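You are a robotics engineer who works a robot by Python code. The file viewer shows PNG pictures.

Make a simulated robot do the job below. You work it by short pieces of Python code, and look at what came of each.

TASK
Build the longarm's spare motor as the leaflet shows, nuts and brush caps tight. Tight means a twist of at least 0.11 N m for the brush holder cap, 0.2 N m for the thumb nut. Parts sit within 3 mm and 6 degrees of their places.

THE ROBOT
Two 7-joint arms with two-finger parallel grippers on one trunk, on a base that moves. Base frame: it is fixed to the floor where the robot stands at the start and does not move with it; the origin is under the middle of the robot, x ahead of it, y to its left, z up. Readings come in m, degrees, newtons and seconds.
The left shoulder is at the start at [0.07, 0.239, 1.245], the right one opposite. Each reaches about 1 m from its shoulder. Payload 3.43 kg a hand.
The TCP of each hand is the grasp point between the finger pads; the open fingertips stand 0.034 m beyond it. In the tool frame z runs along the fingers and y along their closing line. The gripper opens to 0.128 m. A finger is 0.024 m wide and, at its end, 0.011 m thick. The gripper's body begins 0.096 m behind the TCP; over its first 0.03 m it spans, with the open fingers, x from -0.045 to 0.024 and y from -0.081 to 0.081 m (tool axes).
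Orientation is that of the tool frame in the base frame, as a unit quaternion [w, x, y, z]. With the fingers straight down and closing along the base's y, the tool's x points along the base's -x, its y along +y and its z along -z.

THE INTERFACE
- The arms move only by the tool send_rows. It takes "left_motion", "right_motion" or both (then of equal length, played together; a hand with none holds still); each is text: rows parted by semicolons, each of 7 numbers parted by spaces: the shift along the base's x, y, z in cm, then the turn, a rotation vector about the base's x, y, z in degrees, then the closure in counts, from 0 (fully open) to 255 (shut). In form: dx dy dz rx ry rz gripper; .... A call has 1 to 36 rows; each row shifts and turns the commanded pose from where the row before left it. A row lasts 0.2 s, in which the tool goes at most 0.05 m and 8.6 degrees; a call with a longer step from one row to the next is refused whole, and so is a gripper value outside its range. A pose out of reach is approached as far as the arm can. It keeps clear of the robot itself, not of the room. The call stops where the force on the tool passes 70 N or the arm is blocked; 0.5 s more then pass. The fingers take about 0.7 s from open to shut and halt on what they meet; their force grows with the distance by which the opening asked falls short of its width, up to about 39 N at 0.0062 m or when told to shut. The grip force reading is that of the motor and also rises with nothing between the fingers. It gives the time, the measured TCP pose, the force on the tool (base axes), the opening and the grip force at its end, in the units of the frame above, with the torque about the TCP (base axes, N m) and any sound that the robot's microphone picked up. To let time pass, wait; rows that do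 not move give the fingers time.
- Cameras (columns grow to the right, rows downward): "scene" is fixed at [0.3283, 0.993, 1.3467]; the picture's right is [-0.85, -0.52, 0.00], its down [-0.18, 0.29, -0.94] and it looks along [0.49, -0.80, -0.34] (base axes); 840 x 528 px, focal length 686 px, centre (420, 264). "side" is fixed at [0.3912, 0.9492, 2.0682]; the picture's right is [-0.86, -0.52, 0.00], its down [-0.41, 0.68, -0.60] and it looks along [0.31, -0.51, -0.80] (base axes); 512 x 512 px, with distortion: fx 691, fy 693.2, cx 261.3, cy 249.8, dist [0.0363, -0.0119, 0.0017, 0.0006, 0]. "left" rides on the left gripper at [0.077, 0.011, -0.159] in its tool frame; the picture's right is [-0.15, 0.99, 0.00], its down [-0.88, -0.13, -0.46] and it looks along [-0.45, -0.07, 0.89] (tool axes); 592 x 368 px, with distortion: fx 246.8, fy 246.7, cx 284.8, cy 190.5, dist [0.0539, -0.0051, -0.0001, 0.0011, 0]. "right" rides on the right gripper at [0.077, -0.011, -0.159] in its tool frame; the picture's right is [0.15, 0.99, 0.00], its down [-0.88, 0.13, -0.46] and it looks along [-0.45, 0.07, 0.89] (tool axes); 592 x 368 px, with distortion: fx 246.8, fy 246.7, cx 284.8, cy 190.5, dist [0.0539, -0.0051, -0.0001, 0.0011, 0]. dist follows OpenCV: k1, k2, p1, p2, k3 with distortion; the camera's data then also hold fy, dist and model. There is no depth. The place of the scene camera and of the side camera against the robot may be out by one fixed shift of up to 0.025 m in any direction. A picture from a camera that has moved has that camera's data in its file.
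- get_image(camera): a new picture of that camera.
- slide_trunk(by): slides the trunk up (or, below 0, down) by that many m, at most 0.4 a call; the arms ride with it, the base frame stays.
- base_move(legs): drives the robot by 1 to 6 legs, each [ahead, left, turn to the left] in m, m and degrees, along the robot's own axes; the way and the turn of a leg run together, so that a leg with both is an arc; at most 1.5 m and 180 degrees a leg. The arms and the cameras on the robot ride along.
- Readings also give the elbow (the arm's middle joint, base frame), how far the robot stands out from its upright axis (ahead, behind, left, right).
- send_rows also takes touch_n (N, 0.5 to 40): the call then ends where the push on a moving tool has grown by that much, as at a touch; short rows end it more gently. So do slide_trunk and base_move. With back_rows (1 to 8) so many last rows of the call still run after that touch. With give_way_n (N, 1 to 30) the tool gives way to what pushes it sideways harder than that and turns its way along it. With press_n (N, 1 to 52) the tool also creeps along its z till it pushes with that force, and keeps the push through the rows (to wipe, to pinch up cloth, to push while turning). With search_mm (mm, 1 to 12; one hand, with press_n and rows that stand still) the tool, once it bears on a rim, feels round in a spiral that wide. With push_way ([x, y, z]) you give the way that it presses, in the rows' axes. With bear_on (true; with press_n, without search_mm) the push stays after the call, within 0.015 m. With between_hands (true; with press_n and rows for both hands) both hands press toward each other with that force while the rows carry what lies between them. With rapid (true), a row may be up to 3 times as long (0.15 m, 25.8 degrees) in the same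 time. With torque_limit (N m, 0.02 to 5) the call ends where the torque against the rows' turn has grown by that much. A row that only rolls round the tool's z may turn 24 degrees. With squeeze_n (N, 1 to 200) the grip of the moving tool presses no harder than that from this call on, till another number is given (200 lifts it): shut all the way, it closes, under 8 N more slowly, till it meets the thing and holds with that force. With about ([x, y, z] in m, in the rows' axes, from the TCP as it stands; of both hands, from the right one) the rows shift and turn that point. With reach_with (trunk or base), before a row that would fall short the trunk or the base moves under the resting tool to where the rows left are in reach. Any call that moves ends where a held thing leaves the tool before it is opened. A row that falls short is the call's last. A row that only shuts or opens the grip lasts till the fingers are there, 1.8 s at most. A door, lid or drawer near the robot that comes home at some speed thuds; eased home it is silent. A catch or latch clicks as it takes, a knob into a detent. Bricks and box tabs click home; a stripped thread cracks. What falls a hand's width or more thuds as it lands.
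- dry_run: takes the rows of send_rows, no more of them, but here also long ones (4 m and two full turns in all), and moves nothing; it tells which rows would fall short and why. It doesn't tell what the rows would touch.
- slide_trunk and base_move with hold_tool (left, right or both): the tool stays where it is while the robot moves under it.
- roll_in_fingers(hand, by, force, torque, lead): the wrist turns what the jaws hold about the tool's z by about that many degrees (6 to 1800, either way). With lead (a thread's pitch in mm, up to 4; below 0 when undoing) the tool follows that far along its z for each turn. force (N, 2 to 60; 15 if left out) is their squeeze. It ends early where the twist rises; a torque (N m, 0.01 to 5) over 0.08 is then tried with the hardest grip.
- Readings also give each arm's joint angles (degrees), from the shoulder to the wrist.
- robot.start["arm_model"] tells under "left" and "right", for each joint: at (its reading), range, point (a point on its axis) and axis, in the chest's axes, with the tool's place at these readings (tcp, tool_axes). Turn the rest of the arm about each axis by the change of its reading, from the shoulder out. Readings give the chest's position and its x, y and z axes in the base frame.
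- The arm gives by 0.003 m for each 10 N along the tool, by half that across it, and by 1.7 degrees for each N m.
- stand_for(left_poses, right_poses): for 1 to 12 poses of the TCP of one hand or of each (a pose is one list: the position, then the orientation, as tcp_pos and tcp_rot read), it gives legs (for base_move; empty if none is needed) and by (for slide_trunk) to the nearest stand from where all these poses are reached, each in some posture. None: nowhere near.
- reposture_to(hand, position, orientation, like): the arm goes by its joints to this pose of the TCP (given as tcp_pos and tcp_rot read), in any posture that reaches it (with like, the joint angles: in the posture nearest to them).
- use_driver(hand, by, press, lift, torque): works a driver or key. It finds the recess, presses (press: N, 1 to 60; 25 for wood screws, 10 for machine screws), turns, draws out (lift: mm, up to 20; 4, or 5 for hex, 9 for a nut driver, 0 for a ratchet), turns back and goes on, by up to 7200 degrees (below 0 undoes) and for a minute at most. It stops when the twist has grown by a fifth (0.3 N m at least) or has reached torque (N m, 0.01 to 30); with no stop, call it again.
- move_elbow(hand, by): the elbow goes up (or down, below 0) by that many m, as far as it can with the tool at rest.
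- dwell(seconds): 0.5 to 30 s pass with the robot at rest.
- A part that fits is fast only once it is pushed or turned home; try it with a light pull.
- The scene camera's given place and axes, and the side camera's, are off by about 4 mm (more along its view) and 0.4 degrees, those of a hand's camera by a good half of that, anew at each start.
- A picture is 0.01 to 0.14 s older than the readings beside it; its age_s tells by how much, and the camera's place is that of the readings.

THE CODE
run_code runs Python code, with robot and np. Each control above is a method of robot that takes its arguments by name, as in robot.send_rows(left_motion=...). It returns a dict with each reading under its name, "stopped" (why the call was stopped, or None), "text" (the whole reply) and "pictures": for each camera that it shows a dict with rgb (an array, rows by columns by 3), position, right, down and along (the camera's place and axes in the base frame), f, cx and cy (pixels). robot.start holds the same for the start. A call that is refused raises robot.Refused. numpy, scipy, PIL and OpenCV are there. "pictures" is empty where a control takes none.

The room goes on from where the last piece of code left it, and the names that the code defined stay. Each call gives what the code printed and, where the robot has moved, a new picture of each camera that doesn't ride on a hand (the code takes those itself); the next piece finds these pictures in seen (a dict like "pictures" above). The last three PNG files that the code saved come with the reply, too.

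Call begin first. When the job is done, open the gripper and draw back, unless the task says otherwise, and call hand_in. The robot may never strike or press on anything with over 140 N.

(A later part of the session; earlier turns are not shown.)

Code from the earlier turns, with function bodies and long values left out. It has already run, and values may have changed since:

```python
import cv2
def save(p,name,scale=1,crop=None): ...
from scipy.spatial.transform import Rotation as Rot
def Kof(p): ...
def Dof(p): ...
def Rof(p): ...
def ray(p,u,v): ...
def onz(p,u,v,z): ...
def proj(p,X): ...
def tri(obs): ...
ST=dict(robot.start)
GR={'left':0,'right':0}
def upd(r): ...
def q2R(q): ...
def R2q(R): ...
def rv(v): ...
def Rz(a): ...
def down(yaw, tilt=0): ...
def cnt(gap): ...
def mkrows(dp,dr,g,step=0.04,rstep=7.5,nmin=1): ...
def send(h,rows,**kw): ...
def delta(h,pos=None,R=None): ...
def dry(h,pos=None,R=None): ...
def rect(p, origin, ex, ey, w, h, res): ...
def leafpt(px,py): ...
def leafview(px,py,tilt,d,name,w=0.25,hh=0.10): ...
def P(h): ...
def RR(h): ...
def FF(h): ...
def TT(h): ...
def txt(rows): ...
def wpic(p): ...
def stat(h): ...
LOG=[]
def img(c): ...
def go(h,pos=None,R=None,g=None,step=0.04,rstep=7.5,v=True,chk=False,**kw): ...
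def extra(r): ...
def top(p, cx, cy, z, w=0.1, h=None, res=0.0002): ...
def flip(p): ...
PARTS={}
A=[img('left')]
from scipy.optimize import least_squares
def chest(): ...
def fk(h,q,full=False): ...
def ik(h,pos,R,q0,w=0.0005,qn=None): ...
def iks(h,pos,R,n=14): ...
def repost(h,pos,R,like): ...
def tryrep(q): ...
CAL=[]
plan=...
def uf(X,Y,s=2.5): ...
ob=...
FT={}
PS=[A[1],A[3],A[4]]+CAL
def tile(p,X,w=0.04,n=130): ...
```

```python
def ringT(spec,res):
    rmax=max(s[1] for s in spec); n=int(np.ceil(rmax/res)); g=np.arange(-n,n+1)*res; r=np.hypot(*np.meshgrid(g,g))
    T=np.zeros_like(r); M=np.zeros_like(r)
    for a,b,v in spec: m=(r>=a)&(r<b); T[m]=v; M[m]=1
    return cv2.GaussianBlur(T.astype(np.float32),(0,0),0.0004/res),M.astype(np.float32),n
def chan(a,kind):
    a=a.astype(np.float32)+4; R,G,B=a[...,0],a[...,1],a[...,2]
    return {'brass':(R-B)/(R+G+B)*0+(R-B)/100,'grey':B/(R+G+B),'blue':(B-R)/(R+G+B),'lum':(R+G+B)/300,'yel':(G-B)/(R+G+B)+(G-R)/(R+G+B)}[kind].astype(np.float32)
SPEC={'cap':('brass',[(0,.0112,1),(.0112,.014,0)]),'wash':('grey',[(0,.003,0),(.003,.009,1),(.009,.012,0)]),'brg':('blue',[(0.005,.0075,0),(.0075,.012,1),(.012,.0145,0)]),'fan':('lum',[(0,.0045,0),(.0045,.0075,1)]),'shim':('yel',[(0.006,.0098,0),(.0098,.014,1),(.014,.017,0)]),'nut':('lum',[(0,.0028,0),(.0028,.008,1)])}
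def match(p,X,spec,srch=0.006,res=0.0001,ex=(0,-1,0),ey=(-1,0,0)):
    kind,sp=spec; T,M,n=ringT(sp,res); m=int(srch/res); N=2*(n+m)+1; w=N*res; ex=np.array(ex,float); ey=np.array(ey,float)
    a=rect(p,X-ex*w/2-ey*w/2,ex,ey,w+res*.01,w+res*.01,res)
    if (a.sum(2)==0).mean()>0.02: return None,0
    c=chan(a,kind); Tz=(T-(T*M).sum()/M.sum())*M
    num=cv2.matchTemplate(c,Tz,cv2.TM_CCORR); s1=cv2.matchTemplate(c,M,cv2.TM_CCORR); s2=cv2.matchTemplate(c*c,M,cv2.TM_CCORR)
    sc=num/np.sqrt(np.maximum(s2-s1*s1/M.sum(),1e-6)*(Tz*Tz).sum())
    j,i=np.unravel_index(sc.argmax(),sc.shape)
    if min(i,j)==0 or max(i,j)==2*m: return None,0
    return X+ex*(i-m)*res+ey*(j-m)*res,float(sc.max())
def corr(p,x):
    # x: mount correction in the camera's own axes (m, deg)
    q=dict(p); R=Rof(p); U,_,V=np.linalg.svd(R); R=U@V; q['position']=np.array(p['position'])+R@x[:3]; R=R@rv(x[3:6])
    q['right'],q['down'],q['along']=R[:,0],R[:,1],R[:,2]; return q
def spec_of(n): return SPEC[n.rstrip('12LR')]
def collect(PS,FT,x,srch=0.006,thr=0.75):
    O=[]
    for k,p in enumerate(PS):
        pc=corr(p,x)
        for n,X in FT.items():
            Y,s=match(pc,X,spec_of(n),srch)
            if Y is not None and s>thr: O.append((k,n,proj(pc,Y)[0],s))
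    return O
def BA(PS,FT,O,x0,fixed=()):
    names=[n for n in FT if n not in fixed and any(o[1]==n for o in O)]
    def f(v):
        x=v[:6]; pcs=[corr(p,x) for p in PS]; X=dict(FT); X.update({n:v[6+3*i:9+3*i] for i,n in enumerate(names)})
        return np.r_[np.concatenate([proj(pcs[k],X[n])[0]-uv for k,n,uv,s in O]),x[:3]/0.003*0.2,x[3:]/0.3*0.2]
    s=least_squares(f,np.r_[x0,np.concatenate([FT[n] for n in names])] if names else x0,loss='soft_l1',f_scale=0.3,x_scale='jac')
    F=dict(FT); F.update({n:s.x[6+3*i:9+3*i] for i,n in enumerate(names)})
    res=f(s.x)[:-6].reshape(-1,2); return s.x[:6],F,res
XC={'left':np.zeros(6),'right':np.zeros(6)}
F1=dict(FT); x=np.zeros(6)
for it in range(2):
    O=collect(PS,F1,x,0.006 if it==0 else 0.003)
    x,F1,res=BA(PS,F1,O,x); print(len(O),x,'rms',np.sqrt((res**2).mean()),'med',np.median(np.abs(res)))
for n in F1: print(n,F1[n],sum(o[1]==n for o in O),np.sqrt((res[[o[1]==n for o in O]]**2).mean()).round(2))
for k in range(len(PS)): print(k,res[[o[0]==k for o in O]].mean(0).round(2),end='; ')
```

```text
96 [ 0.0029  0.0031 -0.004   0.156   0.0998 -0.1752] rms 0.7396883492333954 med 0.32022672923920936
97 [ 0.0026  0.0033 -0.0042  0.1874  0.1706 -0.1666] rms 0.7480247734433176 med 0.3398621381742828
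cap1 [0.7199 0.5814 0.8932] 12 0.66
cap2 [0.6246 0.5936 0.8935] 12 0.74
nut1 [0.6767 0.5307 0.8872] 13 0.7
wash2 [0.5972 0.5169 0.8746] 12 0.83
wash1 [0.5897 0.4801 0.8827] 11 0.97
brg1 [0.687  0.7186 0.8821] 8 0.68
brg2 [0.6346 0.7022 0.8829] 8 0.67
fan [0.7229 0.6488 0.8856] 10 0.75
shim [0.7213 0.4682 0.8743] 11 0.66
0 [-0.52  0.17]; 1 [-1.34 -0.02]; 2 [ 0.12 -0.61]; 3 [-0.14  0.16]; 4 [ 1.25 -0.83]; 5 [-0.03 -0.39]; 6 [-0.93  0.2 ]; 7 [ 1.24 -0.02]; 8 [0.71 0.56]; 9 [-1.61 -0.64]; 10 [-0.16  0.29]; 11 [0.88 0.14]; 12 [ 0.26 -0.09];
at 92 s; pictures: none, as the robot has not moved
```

```python
XC['left']=x.copy(); FT=dict(F1)
go('left',[0.66,0.55,0.97],down(0),v=False)
def pnp(p,FT,srch=0.004,rot=True):
    pc=corr(p,XC[p['cam']]); O=collect([pc],FT,np.zeros(6),srch)
    def f(v):
        q=shifted(pc,v); return np.r_[np.concatenate([proj(q,FT[n])[0]-uv for k,n,uv,s in O]),v[:3]/0.001*0.2,v[3:]/(0.2 if rot else 0.001)*0.2]
    s=least_squares(f,np.zeros(6),loss='soft_l1',f_scale=0.3,x_scale='jac'); return s.x,np.sqrt((f(s.x)[:-6]**2).mean()),len(O)
def shifted(p,v):
    q=dict(p); D=rv(v[3:6]); q['position']=p['tp']+v[:3]+D@(p['position']-p['tp'])
    for k in('right','down','along'): q[k]=D@p[k]
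    q['tp']=p['tp']+v[:3]; q['tR']=D@p['tR']; return q
for d in [0,0,0,0.001,0.001,-0.001,-0.001,0.0003,0.0003,0.01,-0.01,0]:
    send('left',[[0,d*100,0,0,0,0,0]])
    p=img('left'); v,e,n=pnp(p,FT)
    print(d,'read',P('left'),np.degrees(Rot.from_matrix(RR('left')@down(0).T).as_rotvec()).round(2),'vis',P('left')+v[:3],v[3:].round(2),round(e,2),n,'camtool',RR('left').T@(p['position']-P('left')))
```

```text
0 read [0.6602 0.5505 0.9693] [-0.36  0.07 -0.48] vis [0.6606 0.5501 0.9695] [-0.2  -0.02  0.06] 0.1 8 camtool [ 0.0786  0.011  -0.1583]
0 read [0.6602 0.5505 0.9693] [-0.36  0.07 -0.48] vis [0.6605 0.55   0.9694] [-0.18 -0.06  0.08] 0.11 8 camtool [ 0.0785  0.011  -0.1583]
0 read [0.6602 0.5505 0.9693] [-0.36  0.07 -0.48] vis [0.6605 0.5502 0.9696] [-0.22 -0.05  0.06] 0.11 8 camtool [ 0.0786  0.011  -0.1583]
0.001 read [0.6586 0.5503 0.9702] [-0.36  0.07 -0.48] vis [0.6588 0.5499 0.9704] [-0.22 -0.06  0.05] 0.09 8 camtool [ 0.0766  0.0118 -0.1575]
0.001 read [0.6588 0.5506 0.9703] [-0.36  0.07 -0.48] vis [0.6589 0.5507 0.9692] [-0.16 -0.11 -0.  ] 0.09 8 camtool [ 0.0765  0.0118 -0.1589]
-0.001 read [0.661  0.5515 0.9702] [-0.34 -0.04 -0.48] vis [0.6613 0.5517 0.9691] [-0.1  -0.05 -0.  ] 0.09 8 camtool [ 0.0779  0.0109 -0.1594]
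-0.001 read [0.6612 0.5512 0.9702] [-0.36  0.07 -0.48] vis [0.6601 0.5519 0.9695] [-0.08 -0.01  0.03] 0.11 8 camtool [ 0.0771  0.0105 -0.1589]
0.0003 read [0.6594 0.5498 0.9698] [-0.36  0.07 -0.48] vis [0.6584 0.5501 0.9689] [-0.24 -0.09  0.04] 0.09 8 camtool [ 0.0747  0.0112 -0.1598]
0.0003 read [0.6596 0.5494 0.9699] [-0.36  0.07 -0.48] vis [0.6587 0.5495 0.9689] [-0.22 -0.04  0.02] 0.12 8 camtool [ 0.0747  0.0113 -0.1599]
0.01 read [0.6605 0.5599 0.9699] [-0.36  0.07 -0.36] vis [0.6602 0.5602 0.9698] [-0.21 -0.08  0.09] 0.09 8 camtool [ 0.0763  0.0115 -0.1591]
-0.01 read [0.659  0.55   0.9695] [-0.34 -0.04 -0.36] vis [0.6575 0.5495 0.9691] [-0.16 -0.01  0.04] 0.1 8 camtool [ 0.0742  0.0121 -0.159 ]
0 read [0.6594 0.5502 0.9697] [-0.34 -0.04 -0.36] vis [0.6578 0.5497 0.9694] [-0.14  0.01  0.06] 0.11 8 camtool [ 0.0742  0.0121 -0.159 ]
at 99 s; pictures: scene, side
```

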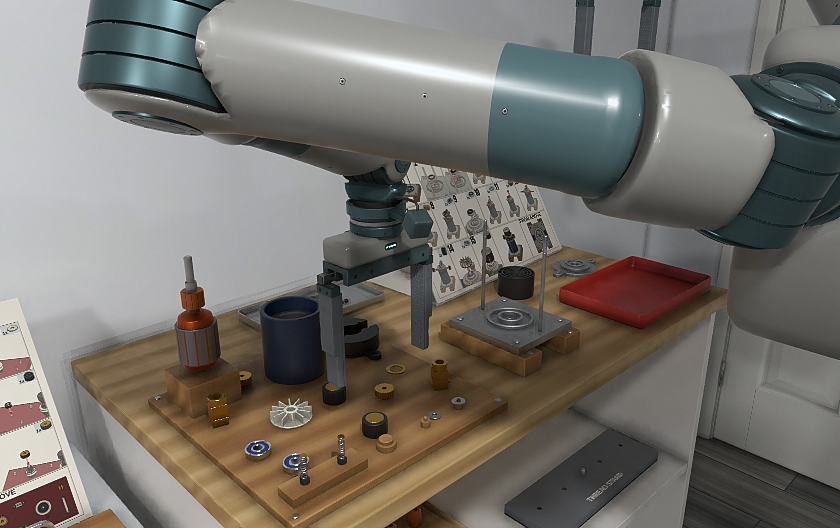

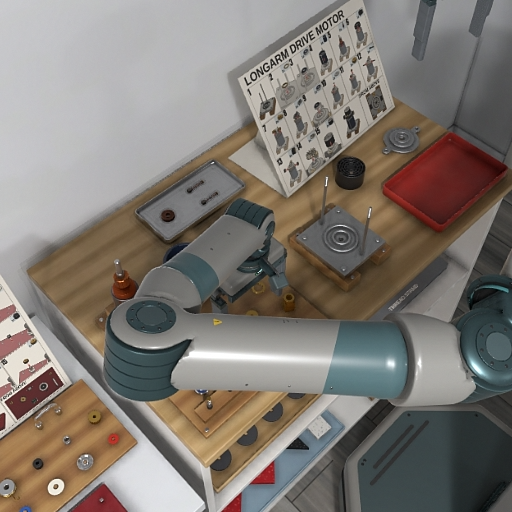

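```python
LP=[p for p in LOG if p['cam']=='left']
ct=np.array([p['tR'].T@(p['position']-p['tp']) for p in LP]); print(ct.mean(0),ct.std(0))
Rm=Rot.from_matrix([p['tR'].T@Rof(p) for p in LP]); Rmean=Rm.mean(); print(Rmean.as_matrix().T, np.degrees((Rm*Rmean.inv()).as_rotvec()).std(0))
cum=0
for d,p in zip([0,0,0,0.001,0.001,-0.001,-0.001,0.0003,0.0003,0.01,-0.01,0],LP[-12:]):
    v,e,n=pnp(p,FT); q=shifted(corr(p,XC['left']),v); cum+=d
    Rt=Rof(q)@rv(XC['left'][3:]).T@Rmean.as_matrix().T
    t=q['position']-Rt@(ct.mean(0)+Rmean.as_matrix()@XC['left'][:3])
    print(round(cum*1000,1),(t-[0.66,0.55,0.97])*1000,np.degrees(Rot.from_matrix(Rt@down(0).T).as_rotvec()).round(2),p['q'])
```

```text
[ 0.0764  0.0112 -0.1591] [0.0012 0.0009 0.001 ]
[[-0.1464  0.9892 -0.0005]
 [-0.8801 -0.1305 -0.4565]
 [-0.4517 -0.0664  0.8897]] [0.0872 0.1002 0.0752]
0 [-1.2755  0.2443 -1.2348] [-0.45 -0.08 -0.4 ] [111.4, 52.3, -124.8, 128.7, 89.2, -68.0, 72.2]
0 [-1.2548  0.1912 -1.3066] [-0.43 -0.12 -0.37] [111.4, 52.3, -124.8, 128.7, 89.2, -68.0, 72.2]
0 [-1.3221  0.2744 -1.163 ] [-0.47 -0.11 -0.39] [111.4, 52.3, -124.8, 128.7, 89.2, -68.0, 72.2]
1.0 [-1.1063  0.7644 -1.1357] [-0.46 -0.11 -0.42] [111.4, 52.3, -124.8, 128.6, 89.3, -68.0, 72.0]
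2.0 [-1.0259  1.2498 -0.9875] [-0.56 -0.1  -0.42] [111.4, 52.4, -124.8, 128.6, 89.3, -68.0, 71.9]
1.0 [-0.332   1.3186 -0.6747] [-0.5  -0.06 -0.4 ] [111.4, 52.4, -124.8, 128.5, 89.4, -68.0, 71.9]
0.0 [-0.2643  1.0656 -0.6099] [-0.52 -0.07 -0.39] [111.4, 52.3, -124.7, 128.5, 89.4, -68.0, 71.9]
0.3 [ 0.1486  0.4612 -0.4394] [-0.48 -0.05 -0.38] [111.4, 52.2, -124.7, 128.5, 89.4, -68.0, 71.9]
0.6 [ 0.4809 -0.062  -0.3793] [-0.47 -0.   -0.39] [111.4, 52.2, -124.7, 128.4, 89.5, -68.0, 72.0]
10.6 [ 0.3781 10.3143 -0.2448] [-0.55 -0.06 -0.42] [111.6, 53.7, -124.9, 128.2, 89.5, -68.4, 70.3]
0.6 [-0.3074  0.2898 -0.9685] [-0.48 -0.09 -0.4 ] [111.1, 52.3, -124.4, 128.6, 89.3, -68.2, 72.1]
0.6 [ 0.0158  0.3746 -0.6558] [-0.5  -0.07 -0.4 ] [111.1, 52.3, -124.4, 128.5, 89.3, -68.2, 72.0]
at 99 s; pictures: none, as the robot has not moved
```

```python
NOM={'left':(np.array([0.0767,0.011,-0.159]),Rmean.as_matrix())}
Mx=np.diag([1,-1,1.]); Rr=Mx@Rmean.as_matrix()@np.diag([-1,1,1.]); NOM['right']=(np.array([0.0767,-0.011,-0.159]),Rr); print(Rr.T)
def setpose(p,tp,tR,x=None):
    h=p['cam']; x=XC[h] if x is None else x; c,Rc=NOM[h]; q=dict(p)
    q['tp']=np.array(tp); q['tR']=tR; q['position']=tp+tR@(c+Rc@x[:3]); R=tR@Rc@rv(x[3:])
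    q['right'],q['down'],q['along']=R[:,0],R[:,1],R[:,2]; return q
def fuse(p):
    if 'tp0' in p: return setpose(p,p['tp0'],p['tR0'])
    c,Rc=NOM[p['cam']]; U,_,V=np.linalg.svd(Rof(p)); R2=U@V@Rc.T
    tR=Rot.from_matrix([p['tR'],R2]).mean().as_matrix(); tp=(p['tp']+p['position']-tR@c)/2
    q=setpose(p,tp,tR); q['tp0']=tp; q['tR0']=tR; return q
def nudge(p,v,x=None): return setpose(p,p['tp0']+v[:3],rv(v[3:6])@p['tR0'],x)
def fproj(p,X):
    c=(np.atleast_2d(X)-p['position'])@Rof(p); x=c[:,0]/c[:,2]; y=c[:,1]/c[:,2]; k=Dof(p); r2=x*x+y*y
    f=1+k[0]*r2+k[1]*r2*r2+k[4]*r2**3
    return np.c_[p['f']*(x*f+2*k[2]*x*y+k[3]*(r2+2*x*x))+p['cx'],p.get('fy',p['f'])*(y*f+k[2]*(r2+2*y*y)+2*k[3]*x*y)+p['cy']]
def collect(PS,FT,srch=0.004,thr=0.75):
    O=[]
    for k,p in enumerate(PS):
        for n,X in FT.items():
            c=(X-p['position'])@Rof(p)
            if c[2]<0.05: continue
            uv=fproj(p,X)[0]
            if not(5<uv[0]<587 and 5<uv[1]<300): continue
            Y,s=match(p,X,spec_of(n),srch)
            if Y is not None and s>thr: O.append((k,n,fproj(p,Y)[0],s))
    return O
SP,SR,SX=0.0007,0.08,0.12
def BA2(PS,FT,O,fixed=(),mount=()):
    names=[n for n in FT if n not in fixed and sum(o[1]==n for o in O)>=2]; O=[o for o in O if o[1] in names or o[1] in fixed]
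    K=len(PS); nm=len(mount); by=[[o for o in O if o[0]==k] for k in range(K)]
    def un(v):
        xs=dict(XC); xs.update({h:v[6*i:6*i+6] for i,h in enumerate(mount)})
        X=dict(FT); X.update({n:v[6*nm+6*K+3*i:6*nm+6*K+3*i+3] for i,n in enumerate(names)})
        return xs,v[6*nm:6*nm+6*K].reshape(K,6),X
    def f(v):
        xs,V,X=un(v); r=[]
        for k in range(K):
            if by[k]: r.append(((fproj(nudge(PS[k],V[k],xs[PS[k]['cam']]),np.array([X[o[1]] for o in by[k]]))-np.array([o[2] for o in by[k]]))/SX).ravel())
        r+= [(V[:,:3]/SP).ravel(),(V[:,3:]/SR).ravel()]+[np.r_[xs[h][:3]/0.004,xs[h][3:]/0.3] for h in mount]
        return np.concatenate(r)
    v0=np.concatenate([XC[h] for h in mount]+[np.zeros(6*K)]+[FT[n] for n in names])
    s=least_squares(f,v0,loss='soft_l1',f_scale=2,x_scale='jac',max_nfev=25)
    xs,V,X=un(s.x); res=f(s.x)[:2*len(O)].reshape(-1,2)*SX
    try: sd=np.sqrt(np.diag(np.linalg.inv(s.jac.T@s.jac)))[:6*nm]
    except: sd=None
    return xs,V,X,res,sd
PS=[fuse(p) for p in [A[1],A[3],A[4]]+CAL+LP[-3:-1]]
import time; t=time.time()
O=collect(PS,FT); xs,V,F1,res,sd=BA2(PS,FT,O,mount=('left',))
print(time.time()-t,len(O),xs['left'],sd,np.sqrt((res**2).mean()),V.std(0))
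for n in F1: print(n,F1[n])
```

```text
[[ 0.1464  0.9892  0.0005]
 [-0.8801  0.1305 -0.4565]
 [-0.4517  0.0664  0.8897]]
10.12942624092102 113 [ 0.0023  0.0019 -0.003  -0.0825  0.148  -0.2601] [0.0005 0.0007 0.0013 0.0612 0.1004 0.1412] 0.08478772291618542 [0.0004 0.0004 0.0005 0.0375 0.0237 0.036 ]
cap1 [0.7199 0.5809 0.893 ]
cap2 [0.6251 0.5929 0.8926]
nut1 [0.6771 0.5302 0.8866]
wash2 [0.598  0.5164 0.8739]
wash1 [0.5904 0.4796 0.882 ]
brg1 [0.6875 0.7185 0.8806]
brg2 [0.6353 0.7022 0.8808]
fan [0.7222 0.6477 0.8862]
shim [0.7217 0.4679 0.8737]
at 99 s; pictures: none, as the robot has not moved
```

```python
XC['left']=xs['left'].copy(); FT=F1
_img0=img
def img(c):
    p=_img0(c)
    if c in('left','right'): p=fuse(p); LOG[-1]=p
    return p
def grip(h,gap,n=4,**kw):
    g=cnt(gap) if gap>0 else 255
    r=send(h,[[0,0,0,0,0,0,g]]*n,**kw); extra(r); return r
def toolview(p,plane,c,w=0.06,hh=0.06,res=0.0001):
    # plane 'x': x=c[0] seen from the camera's side, tool z downward; 'z': z=c[2], tool -x upward
    tp,R=p['tp'],p['tR']; ex=-R[:,1]; ey=R[:,2] if plane=='x' else R[:,0]
    return rect(p,tp+R@np.array(c)-ex*w/2-ey*hh/2,ex,ey,w+res*.01,hh+res*.01,res)
def grid(a,res,step=0.005,col=(0,255,0)):
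    a=a.copy(); H,Wd=a.shape[:2]; s=step/res
    for i in range(-int(Wd/2/s),int(Wd/2/s)+1):
        for j in range(-int(H/2/s),int(H/2/s)+1):
            x,y=int(round(Wd/2-.5+i*s)),int(round(H/2-.5+j*s))
            cv2.drawMarker(a,(x,y),(255,0,0) if i==0 or j==0 else col,cv2.MARKER_CROSS,7 if i==0 or j==0 else 3,1)
    return a
go('left',[0.62,0.36,1.0],down(0),v=False)
G=[]
for gap in(0.04,0.02,0):
    grip('left',gap); G.append(img('left')); print(ST['left_finger_gap'],GR['left'])
save(np.hstack([grid(toolview(p,'x',[0.012,0,0.01],0.07,0.08,0.00012),0.00012) for p in G]),'a.png')
save(np.hstack([grid(toolview(p,'z',[0.0,0,0.034],0.07,0.06,0.00012),0.00012) for p in G]),'b.png')
s=img('scene'); uv=proj(s,P('left')-[-0.004,0.016,0.005])[0]; save(s,'c.png',6,(int(uv[0]-70),int(uv[1]-110),int(uv[0]+70),int(uv[1]+50)))
```

```text
0.0405 175
0.0201 215
0.0001 255
at 106 s; pictures: scene, side, a.png, b.png, c.png
```

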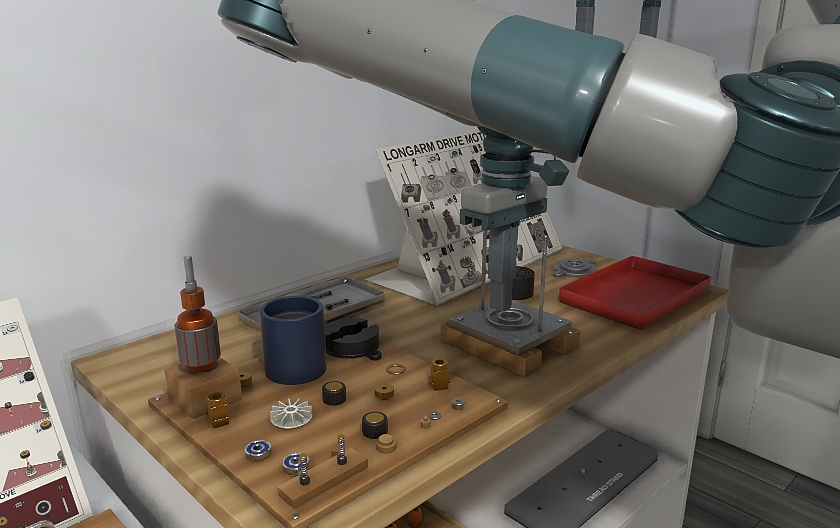

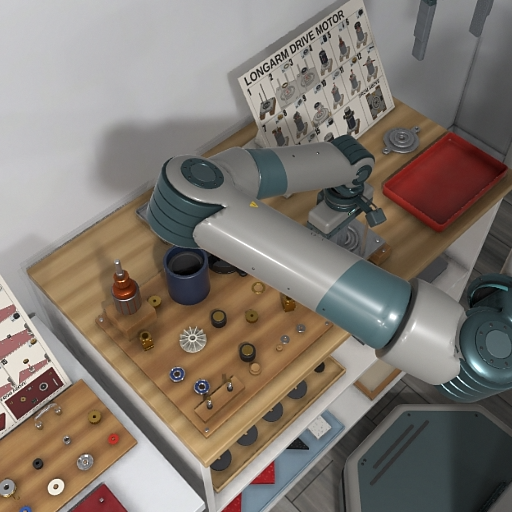

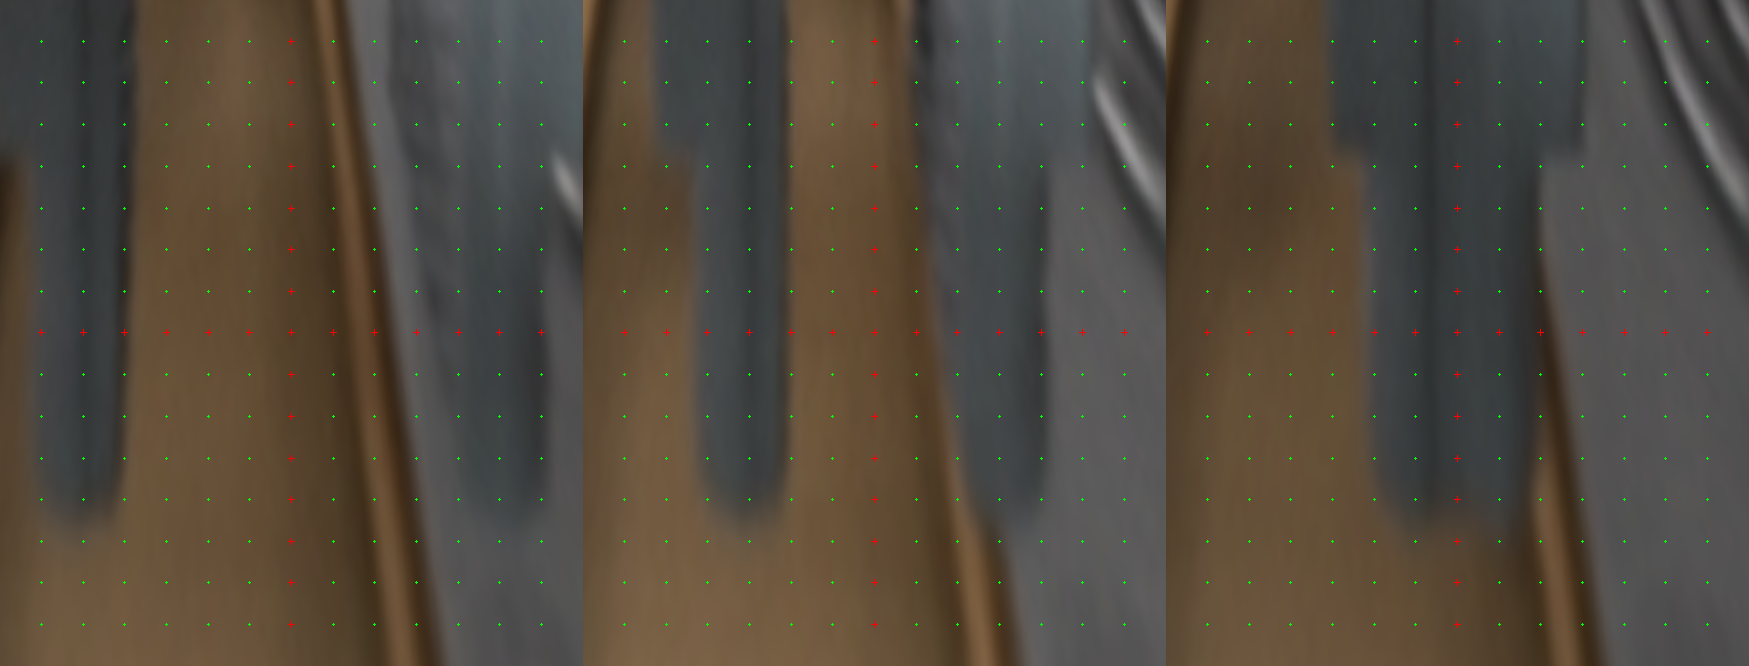

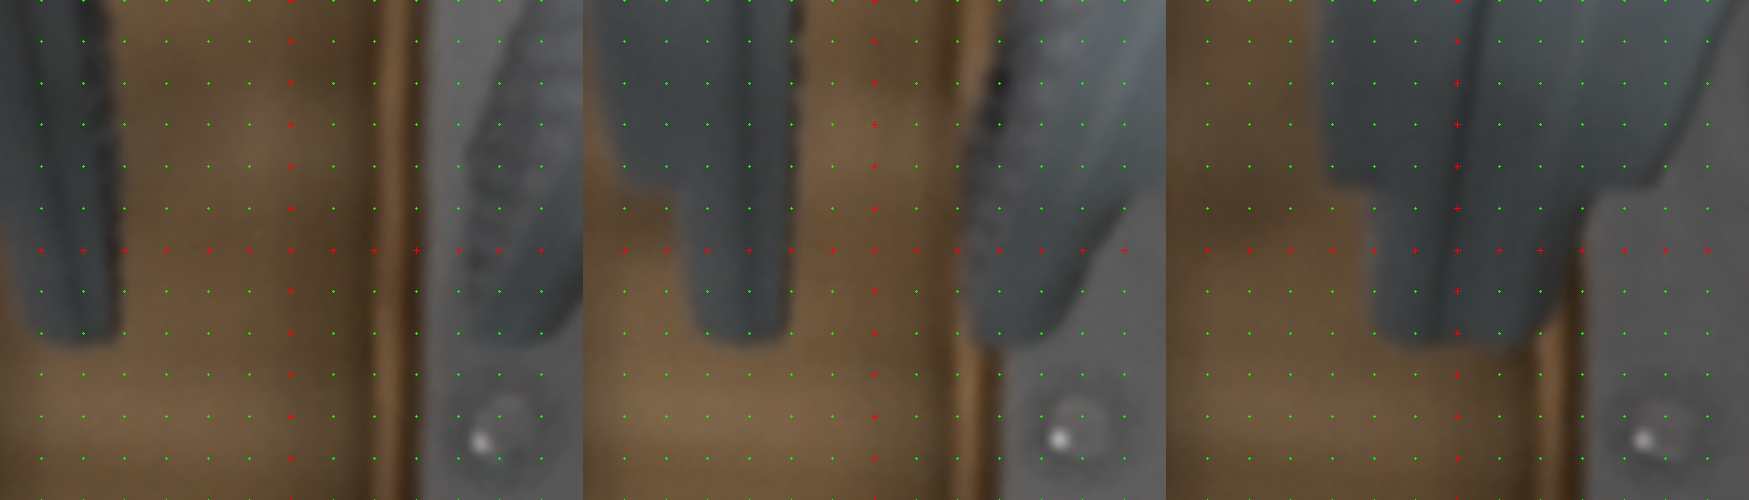

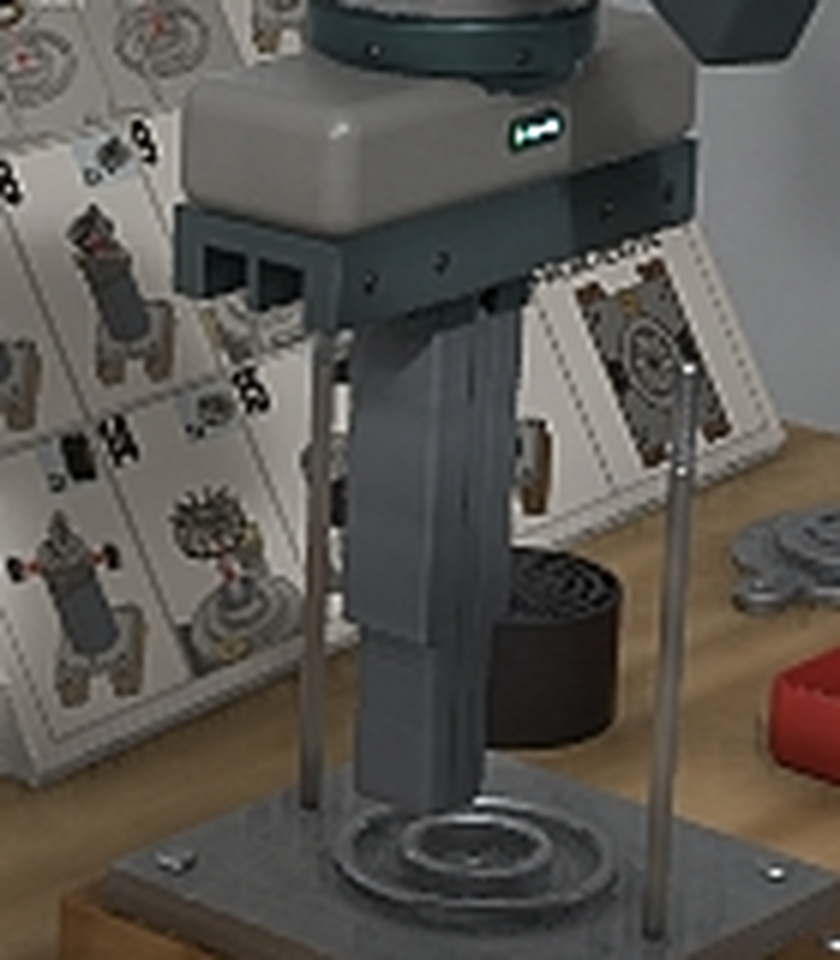

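```python
def boxpts(x0,x1,y0,y1,z0,z1,s=0.004):
    g=[np.linspace(a,b,max(2,int((b-a)/s)+2)) for a,b in((x0,x1),(y0,y1),(z0,z1))]
    X=np.stack(np.meshgrid(*g,indexing='ij'),-1); m=np.zeros(X.shape[:3],bool); m[[0,-1]]=1; m[:,[0,-1]]=1; m[:,:,[0,-1]]=1
    return X[m]
def cylpts(r,z0,z1,s=0.008):
    a=np.linspace(0,2*np.pi,int(6.3*r/s),endpoint=False); return np.array([[r*np.cos(t),r*np.sin(t),z] for t in a for z in np.linspace(z0,z1,int((z1-z0)/s)+2)])
BODY={h:np.vstack([boxpts(-.045,.024,-.081,.081,-.126,-.096,.005),boxpts(-.045,.034,-.078,.078,-.16,-.126,.007),cylpts(.048,-.2,-.16),cylpts(.062,-.3,-.2,.012),boxpts(.06,.108,s-.02,s+.02,-.2,-.148,.007)]) for h,s in(('left',.011),('right',-.011))}
def fingerpts(gap):
    f=np.vstack([boxpts(-.012,.012,gap/2,gap/2+.011,-.011,.034,.003),boxpts(-.013,.013,gap/2,gap/2+.017,-.096,-.011,.004)])
    return np.vstack([f,f*[1,-1,1]])
# obstacles: ('c',x,y,r,ztop) upright cylinder; ('b',x0,x1,y0,y1,ztop)
SH=np.array([-0.0045,0.0168,0.005])
OBS={'table':('b',0.51,1.15,-0.25,0.775,0.856),'board':('b',0.56,0.9,0.42,0.76,0.872),'plate':('b',0.595,0.745,0.21,0.33,0.908),'wall':('b',1.1,2,-1,2,3),'leaf':('b',0.86,1.1,-0.22,0.25,1.13),'rblock':('b',0.81,0.875,0.67,0.735,0.925),'bblock':('b',0.585,0.612,0.64,0.74,0.89),'tray':('b',0.53,0.72,-0.22,0.07,0.885),
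 'pegW':('c',0.5905,0.536,0.006,0.886),'pegS':('c',0.593,0.5995,0.012,0.888)}
for n,r,zt in[('rod1',.003,1.052),('rod2',.003,1.052),('rotor',.028,1.072),('stator',.041,.968),('carrier',.055,.905),('holderR',.016,.912),('holderL',.016,.912),('nut1',.0125,.887),('nut2',.0125,.887),('cap1',.016,.894),('cap2',.016,.894),('brg1',.015,.881),('brg2',.015,.881),('fan',.026,.887),('wash1',.009,.886),('brush1',.006,.915),('brush2',.006,.915),('cover',.032,.9),('endcap',.06,.875)]:
    X=FT[n] if n in FT else PARTS[n]+SH; OBS[n]=('c',X[0],X[1],r,zt)
def sdist(X,o):
    if o[0]=='c': dh=np.hypot(X[:,0]-o[1],X[:,1]-o[2])-o[3]; dz=X[:,2]-o[4]
    else:
        dx=np.maximum(o[1]-X[:,0],X[:,0]-o[2]); dy=np.maximum(o[3]-X[:,1],X[:,1]-o[4]); dh=np.where((dx>0)&(dy>0),np.hypot(dx,dy),np.maximum(dx,dy)); dz=X[:,2]-o[5]
    return float(np.where((dh>0)&(dz>0),np.hypot(dh,dz),np.maximum(dh,dz)).min())
HELD={'left':None,'right':None}
def clear(h,pos,R,gap=None,skip=()):
    gap=ST[h+'_finger_gap'] if gap is None else gap
    T=np.vstack([BODY[h],fingerpts(gap)]+([HELD[h]] if HELD[h] is not None else [])); X=T@R.T+pos
    d={n:sdist(X,o) for n,o in OBS.items() if n not in skip}
    o='right' if h=='left' else 'left'
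    if np.linalg.norm(P(o)-RR(o)[:,2]*.12-pos+R[:,2]*.12)<0.42:
        from scipy.spatial import cKDTree
        Y=np.vstack([BODY[o][::5],fingerpts(ST[o+'_finger_gap'])[::5]])@RR(o).T+P(o); d['otherhand']=float(cKDTree(Y).query(X[::5])[0].min())-0.005
    return d
def pathclear(h,pos,R,gap=None,skip=(),p0=None,R0=None):
    p0=P(h) if p0 is None else np.array(p0); R0=RR(h) if R0 is None else R0; pos=np.array(pos,float)
    dr=Rot.from_matrix(R@R0.T).as_rotvec(); n=int(max(np.linalg.norm(pos-p0)/0.01,np.linalg.norm(dr)/0.07))+2; best={}
    for s in np.linspace(0,1,n)[1:]:
        for k,v in clear(h,p0+(pos-p0)*s,Rot.from_rotvec(dr*s).as_matrix()@R0,gap,skip).items(): best[k]=min(best.get(k,9),v)
    return sorted([(round(v,4),k) for k,v in best.items()])[:4]
def mv(h,pos=None,R=None,gap=None,skip=(),margin=0.008,v=True,**kw):
    pos=P(h) if pos is None else np.array(pos,float); R=RR(h) if R is None else R
    g=ST[h+'_finger_gap'] if gap is None else max(gap,ST[h+'_finger_gap'])
    c=pathclear(h,pos,R,g,skip)
    if c[0][0]<margin: raise Exception('clearance %s'%c)
    return go(h,pos,R,g=None if gap is None else cnt(gap),chk=True,v=v,**kw)
t=time.time(); print(pathclear('left',[0.62,0.40,1.12],down(0)),time.time()-t)
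mv('left',[0.62,0.40,1.12],down(0),v=False)
FX=[]
for pos,yaw,tl in[([0.70,0.27,1.11],0,0),([0.70,0.32,1.11],-90,0),([0.70,0.38,1.11],-90,0),([0.68,0.335,0.97],-90,0),([0.68,0.34,1.0],-90,25)]:
    mv('left',pos,down(yaw,tl),gap=0.06 if yaw else 0.1,v=False); FX.append(img('left'))
save(np.vstack([np.hstack([flip(p) for p in FX[i:i+2]]) for i in(0,3)]),'a.png',1.5)
save(np.hstack([grid(top(p,0.67,0.272,0.908,0.16,res=0.0002),0.0002,0.01) for p in (FX[0],FX[3])]),'b.png')
```

```text
[(0.0529, 'rod2'), (0.0703, 'plate'), (0.0806, 'rod1'), (0.0949, 'holderR')] 0.08292365074157715
at 116 s; pictures: scene, side, a.png, b.png
```

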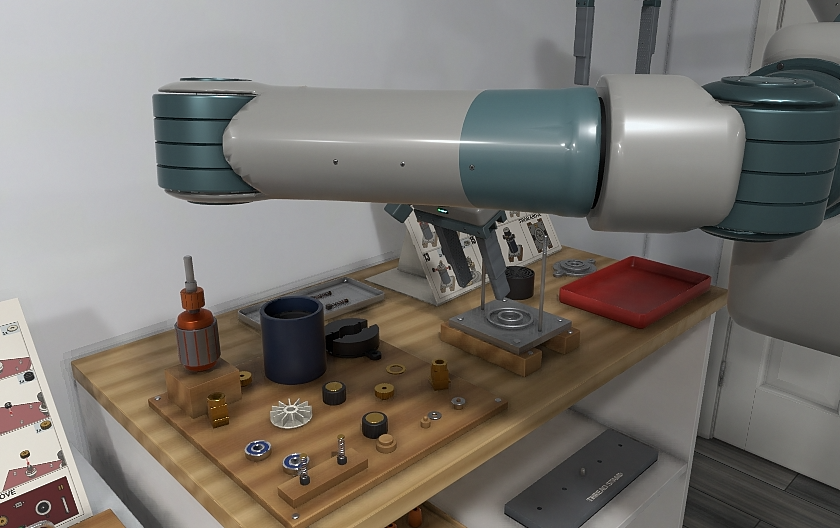

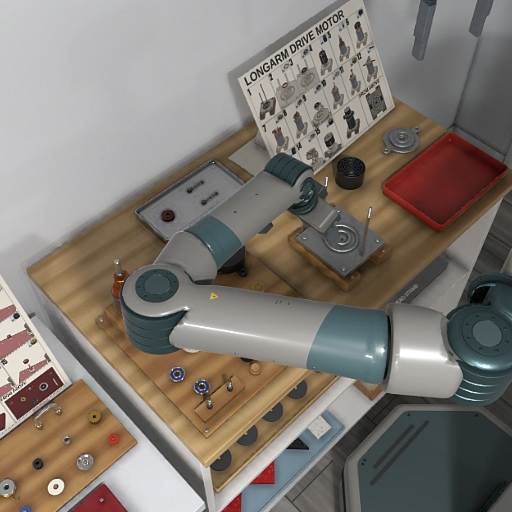

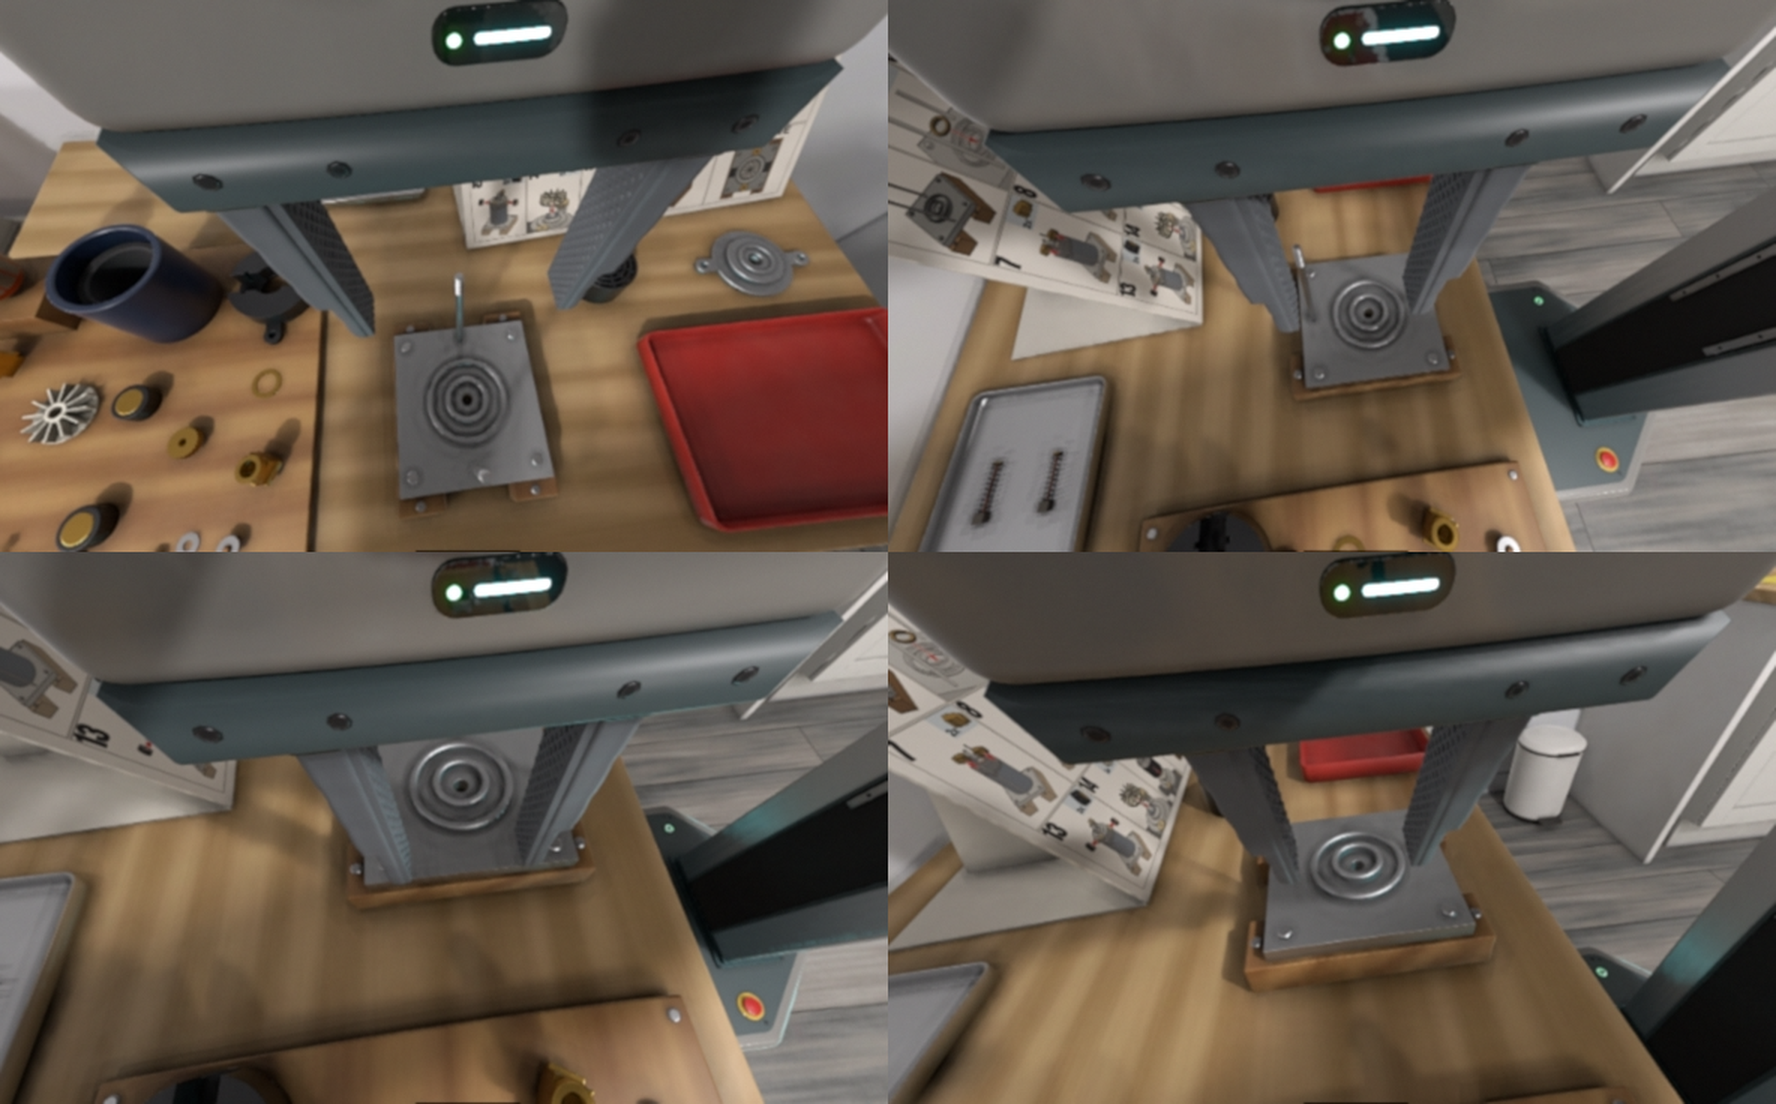

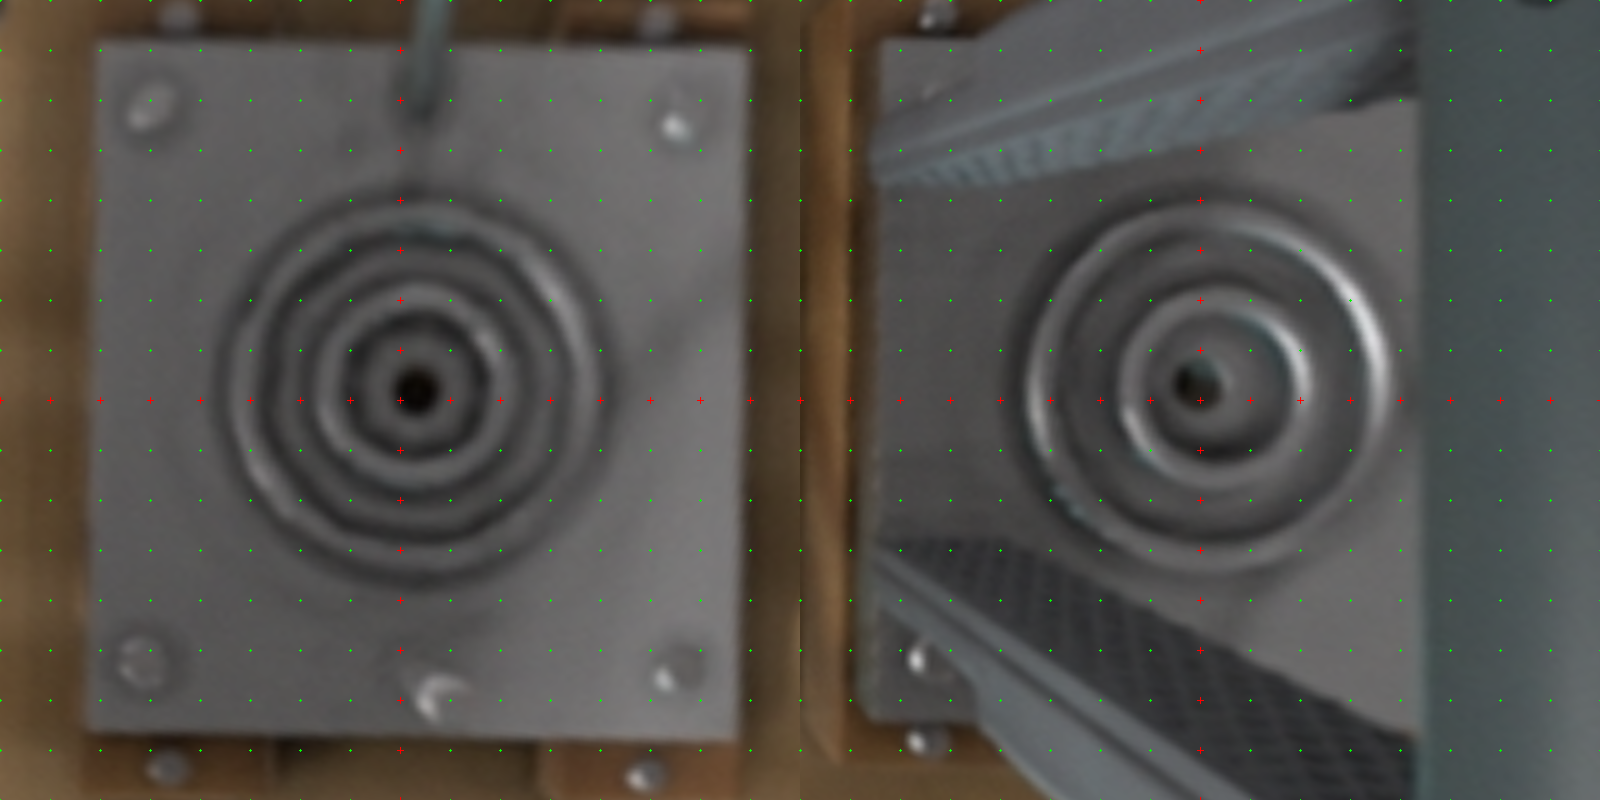

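```python
mv('left',[0.68,0.40,1.14],down(-60),v=False); mv('left',[0.62,0.86,1.20],down(0),gap=0.128)
mv('right',[0.76,-0.05,1.10],down(0)); print(ST['right_joint angles'])
RP=[]
for pos,yaw,tl in[([0.80,-0.09,0.96],0,0),([0.78,0.08,0.99],0,0),([0.68,0.15,1.10],45,0),([0.67,0.20,0.98],90,0),([0.67,0.19,1.12],90,0),([0.68,0.47,1.12],45,0),([0.66,0.52,0.98],45,0),([0.66,0.52,0.98],90,0),([0.66,0.52,0.98],135,0),([0.66,0.52,1.0],90,25),([0.66,0.53,0.98],0,0),([0.66,0.52,0.98],-45,0),([0.66,0.50,1.0],0,20),([0.68,0.50,1.12],0,0)]:
    try:
        mv('right',pos,down(yaw,tl),v=False); RP.append(img('right')); print(yaw,ST['right_joint angles'])
    except Exception as e: print(pos,yaw,e)
save(np.vstack([np.hstack([flip(p) for p in (RP*2)[i:i+3]]) for i in(0,3,6,9)]),'a.png')
```

```text
left t 121.9 pos [0.6216 0.8616 1.2006] z [-0.006 -0.003 -1.   ] y [ 0.002  1.    -0.003] F [0.1 0.4 0.4] T [-0.02  0.    0.  ] gap 0.1283 gf 0.1 stop None
right t 124.2 pos [ 0.7597 -0.0512  1.0984] z [ 0.002  0.    -1.   ] y [0. 1. 0.] F [ 0.2 -0.  -0.5] T [ 0.04  0.01 -0.04] gap 0.1279 gf 0.1 stop None
[116.1, 53.9, -111.8, 107.3, -75.8, 85.2, -129.9]
0 [103.4, 52.8, -116.9, 98.3, -84.0, 72.9, -137.2]
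0 [104.5, 37.8, -113.8, 105.9, -82.8, 72.9, -115.2]
45 [113.8, 34.5, -104.2, 121.1, -73.6, 79.8, -142.3]
[0.67, 0.2, 0.98] 90 dry run: right hand would fall short: row 6 (row 6: joint 7 at its end (1 is at the shoulder); short by 0.016 m and 6.0 degrees; another posture of the arm reaches the last pose; with reach_with the robot looks for a place from which the rows are in reach)
[0.67, 0.19, 1.12] 90 dry run: right hand would fall short: row 6 (row 6: joint 6, 7 at its end (1 is at the shoulder); short by 0.003 m and 3.0 degrees; another posture of the arm reaches the last pose; with reach_with the robot looks for a place from which the rows are in reach)
45 [112.3, -8.1, -98.5, 86.2, -66.6, 80.4, -134.3]
45 [101.7, -17.0, -107.3, 82.1, -75.6, 71.4, -129.7]
90 [90.6, -14.6, -95.2, 83.2, -89.2, 84.3, -171.6]
[0.66, 0.52, 0.98] 135 dry run: right hand would fall short: row 1, 2, 3, 4, 5, 6 (row 1: joint 7 at its end (1 is at the shoulder); short by 0.002 m and 8.0 degrees; another posture of the arm reaches the last pose; with reach_with the robot looks for a place from which the rows are in reach)
90 [87.9, -1.5, -91.9, 98.9, -97.2, 63.9, -168.8]
0 [88.8, -16.2, -93.1, 80.1, -90.9, 86.9, -83.7]
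-45 [88.8, -14.8, -93.1, 82.0, -90.7, 87.1, -38.2]
0 [97.3, -14.7, -99.4, 97.5, -103.2, 85.7, -66.0]
0 [101.0, -11.6, -84.9, 80.9, -79.9, 93.8, -86.8]
at 146 s; pictures: scene, side, a.png
```

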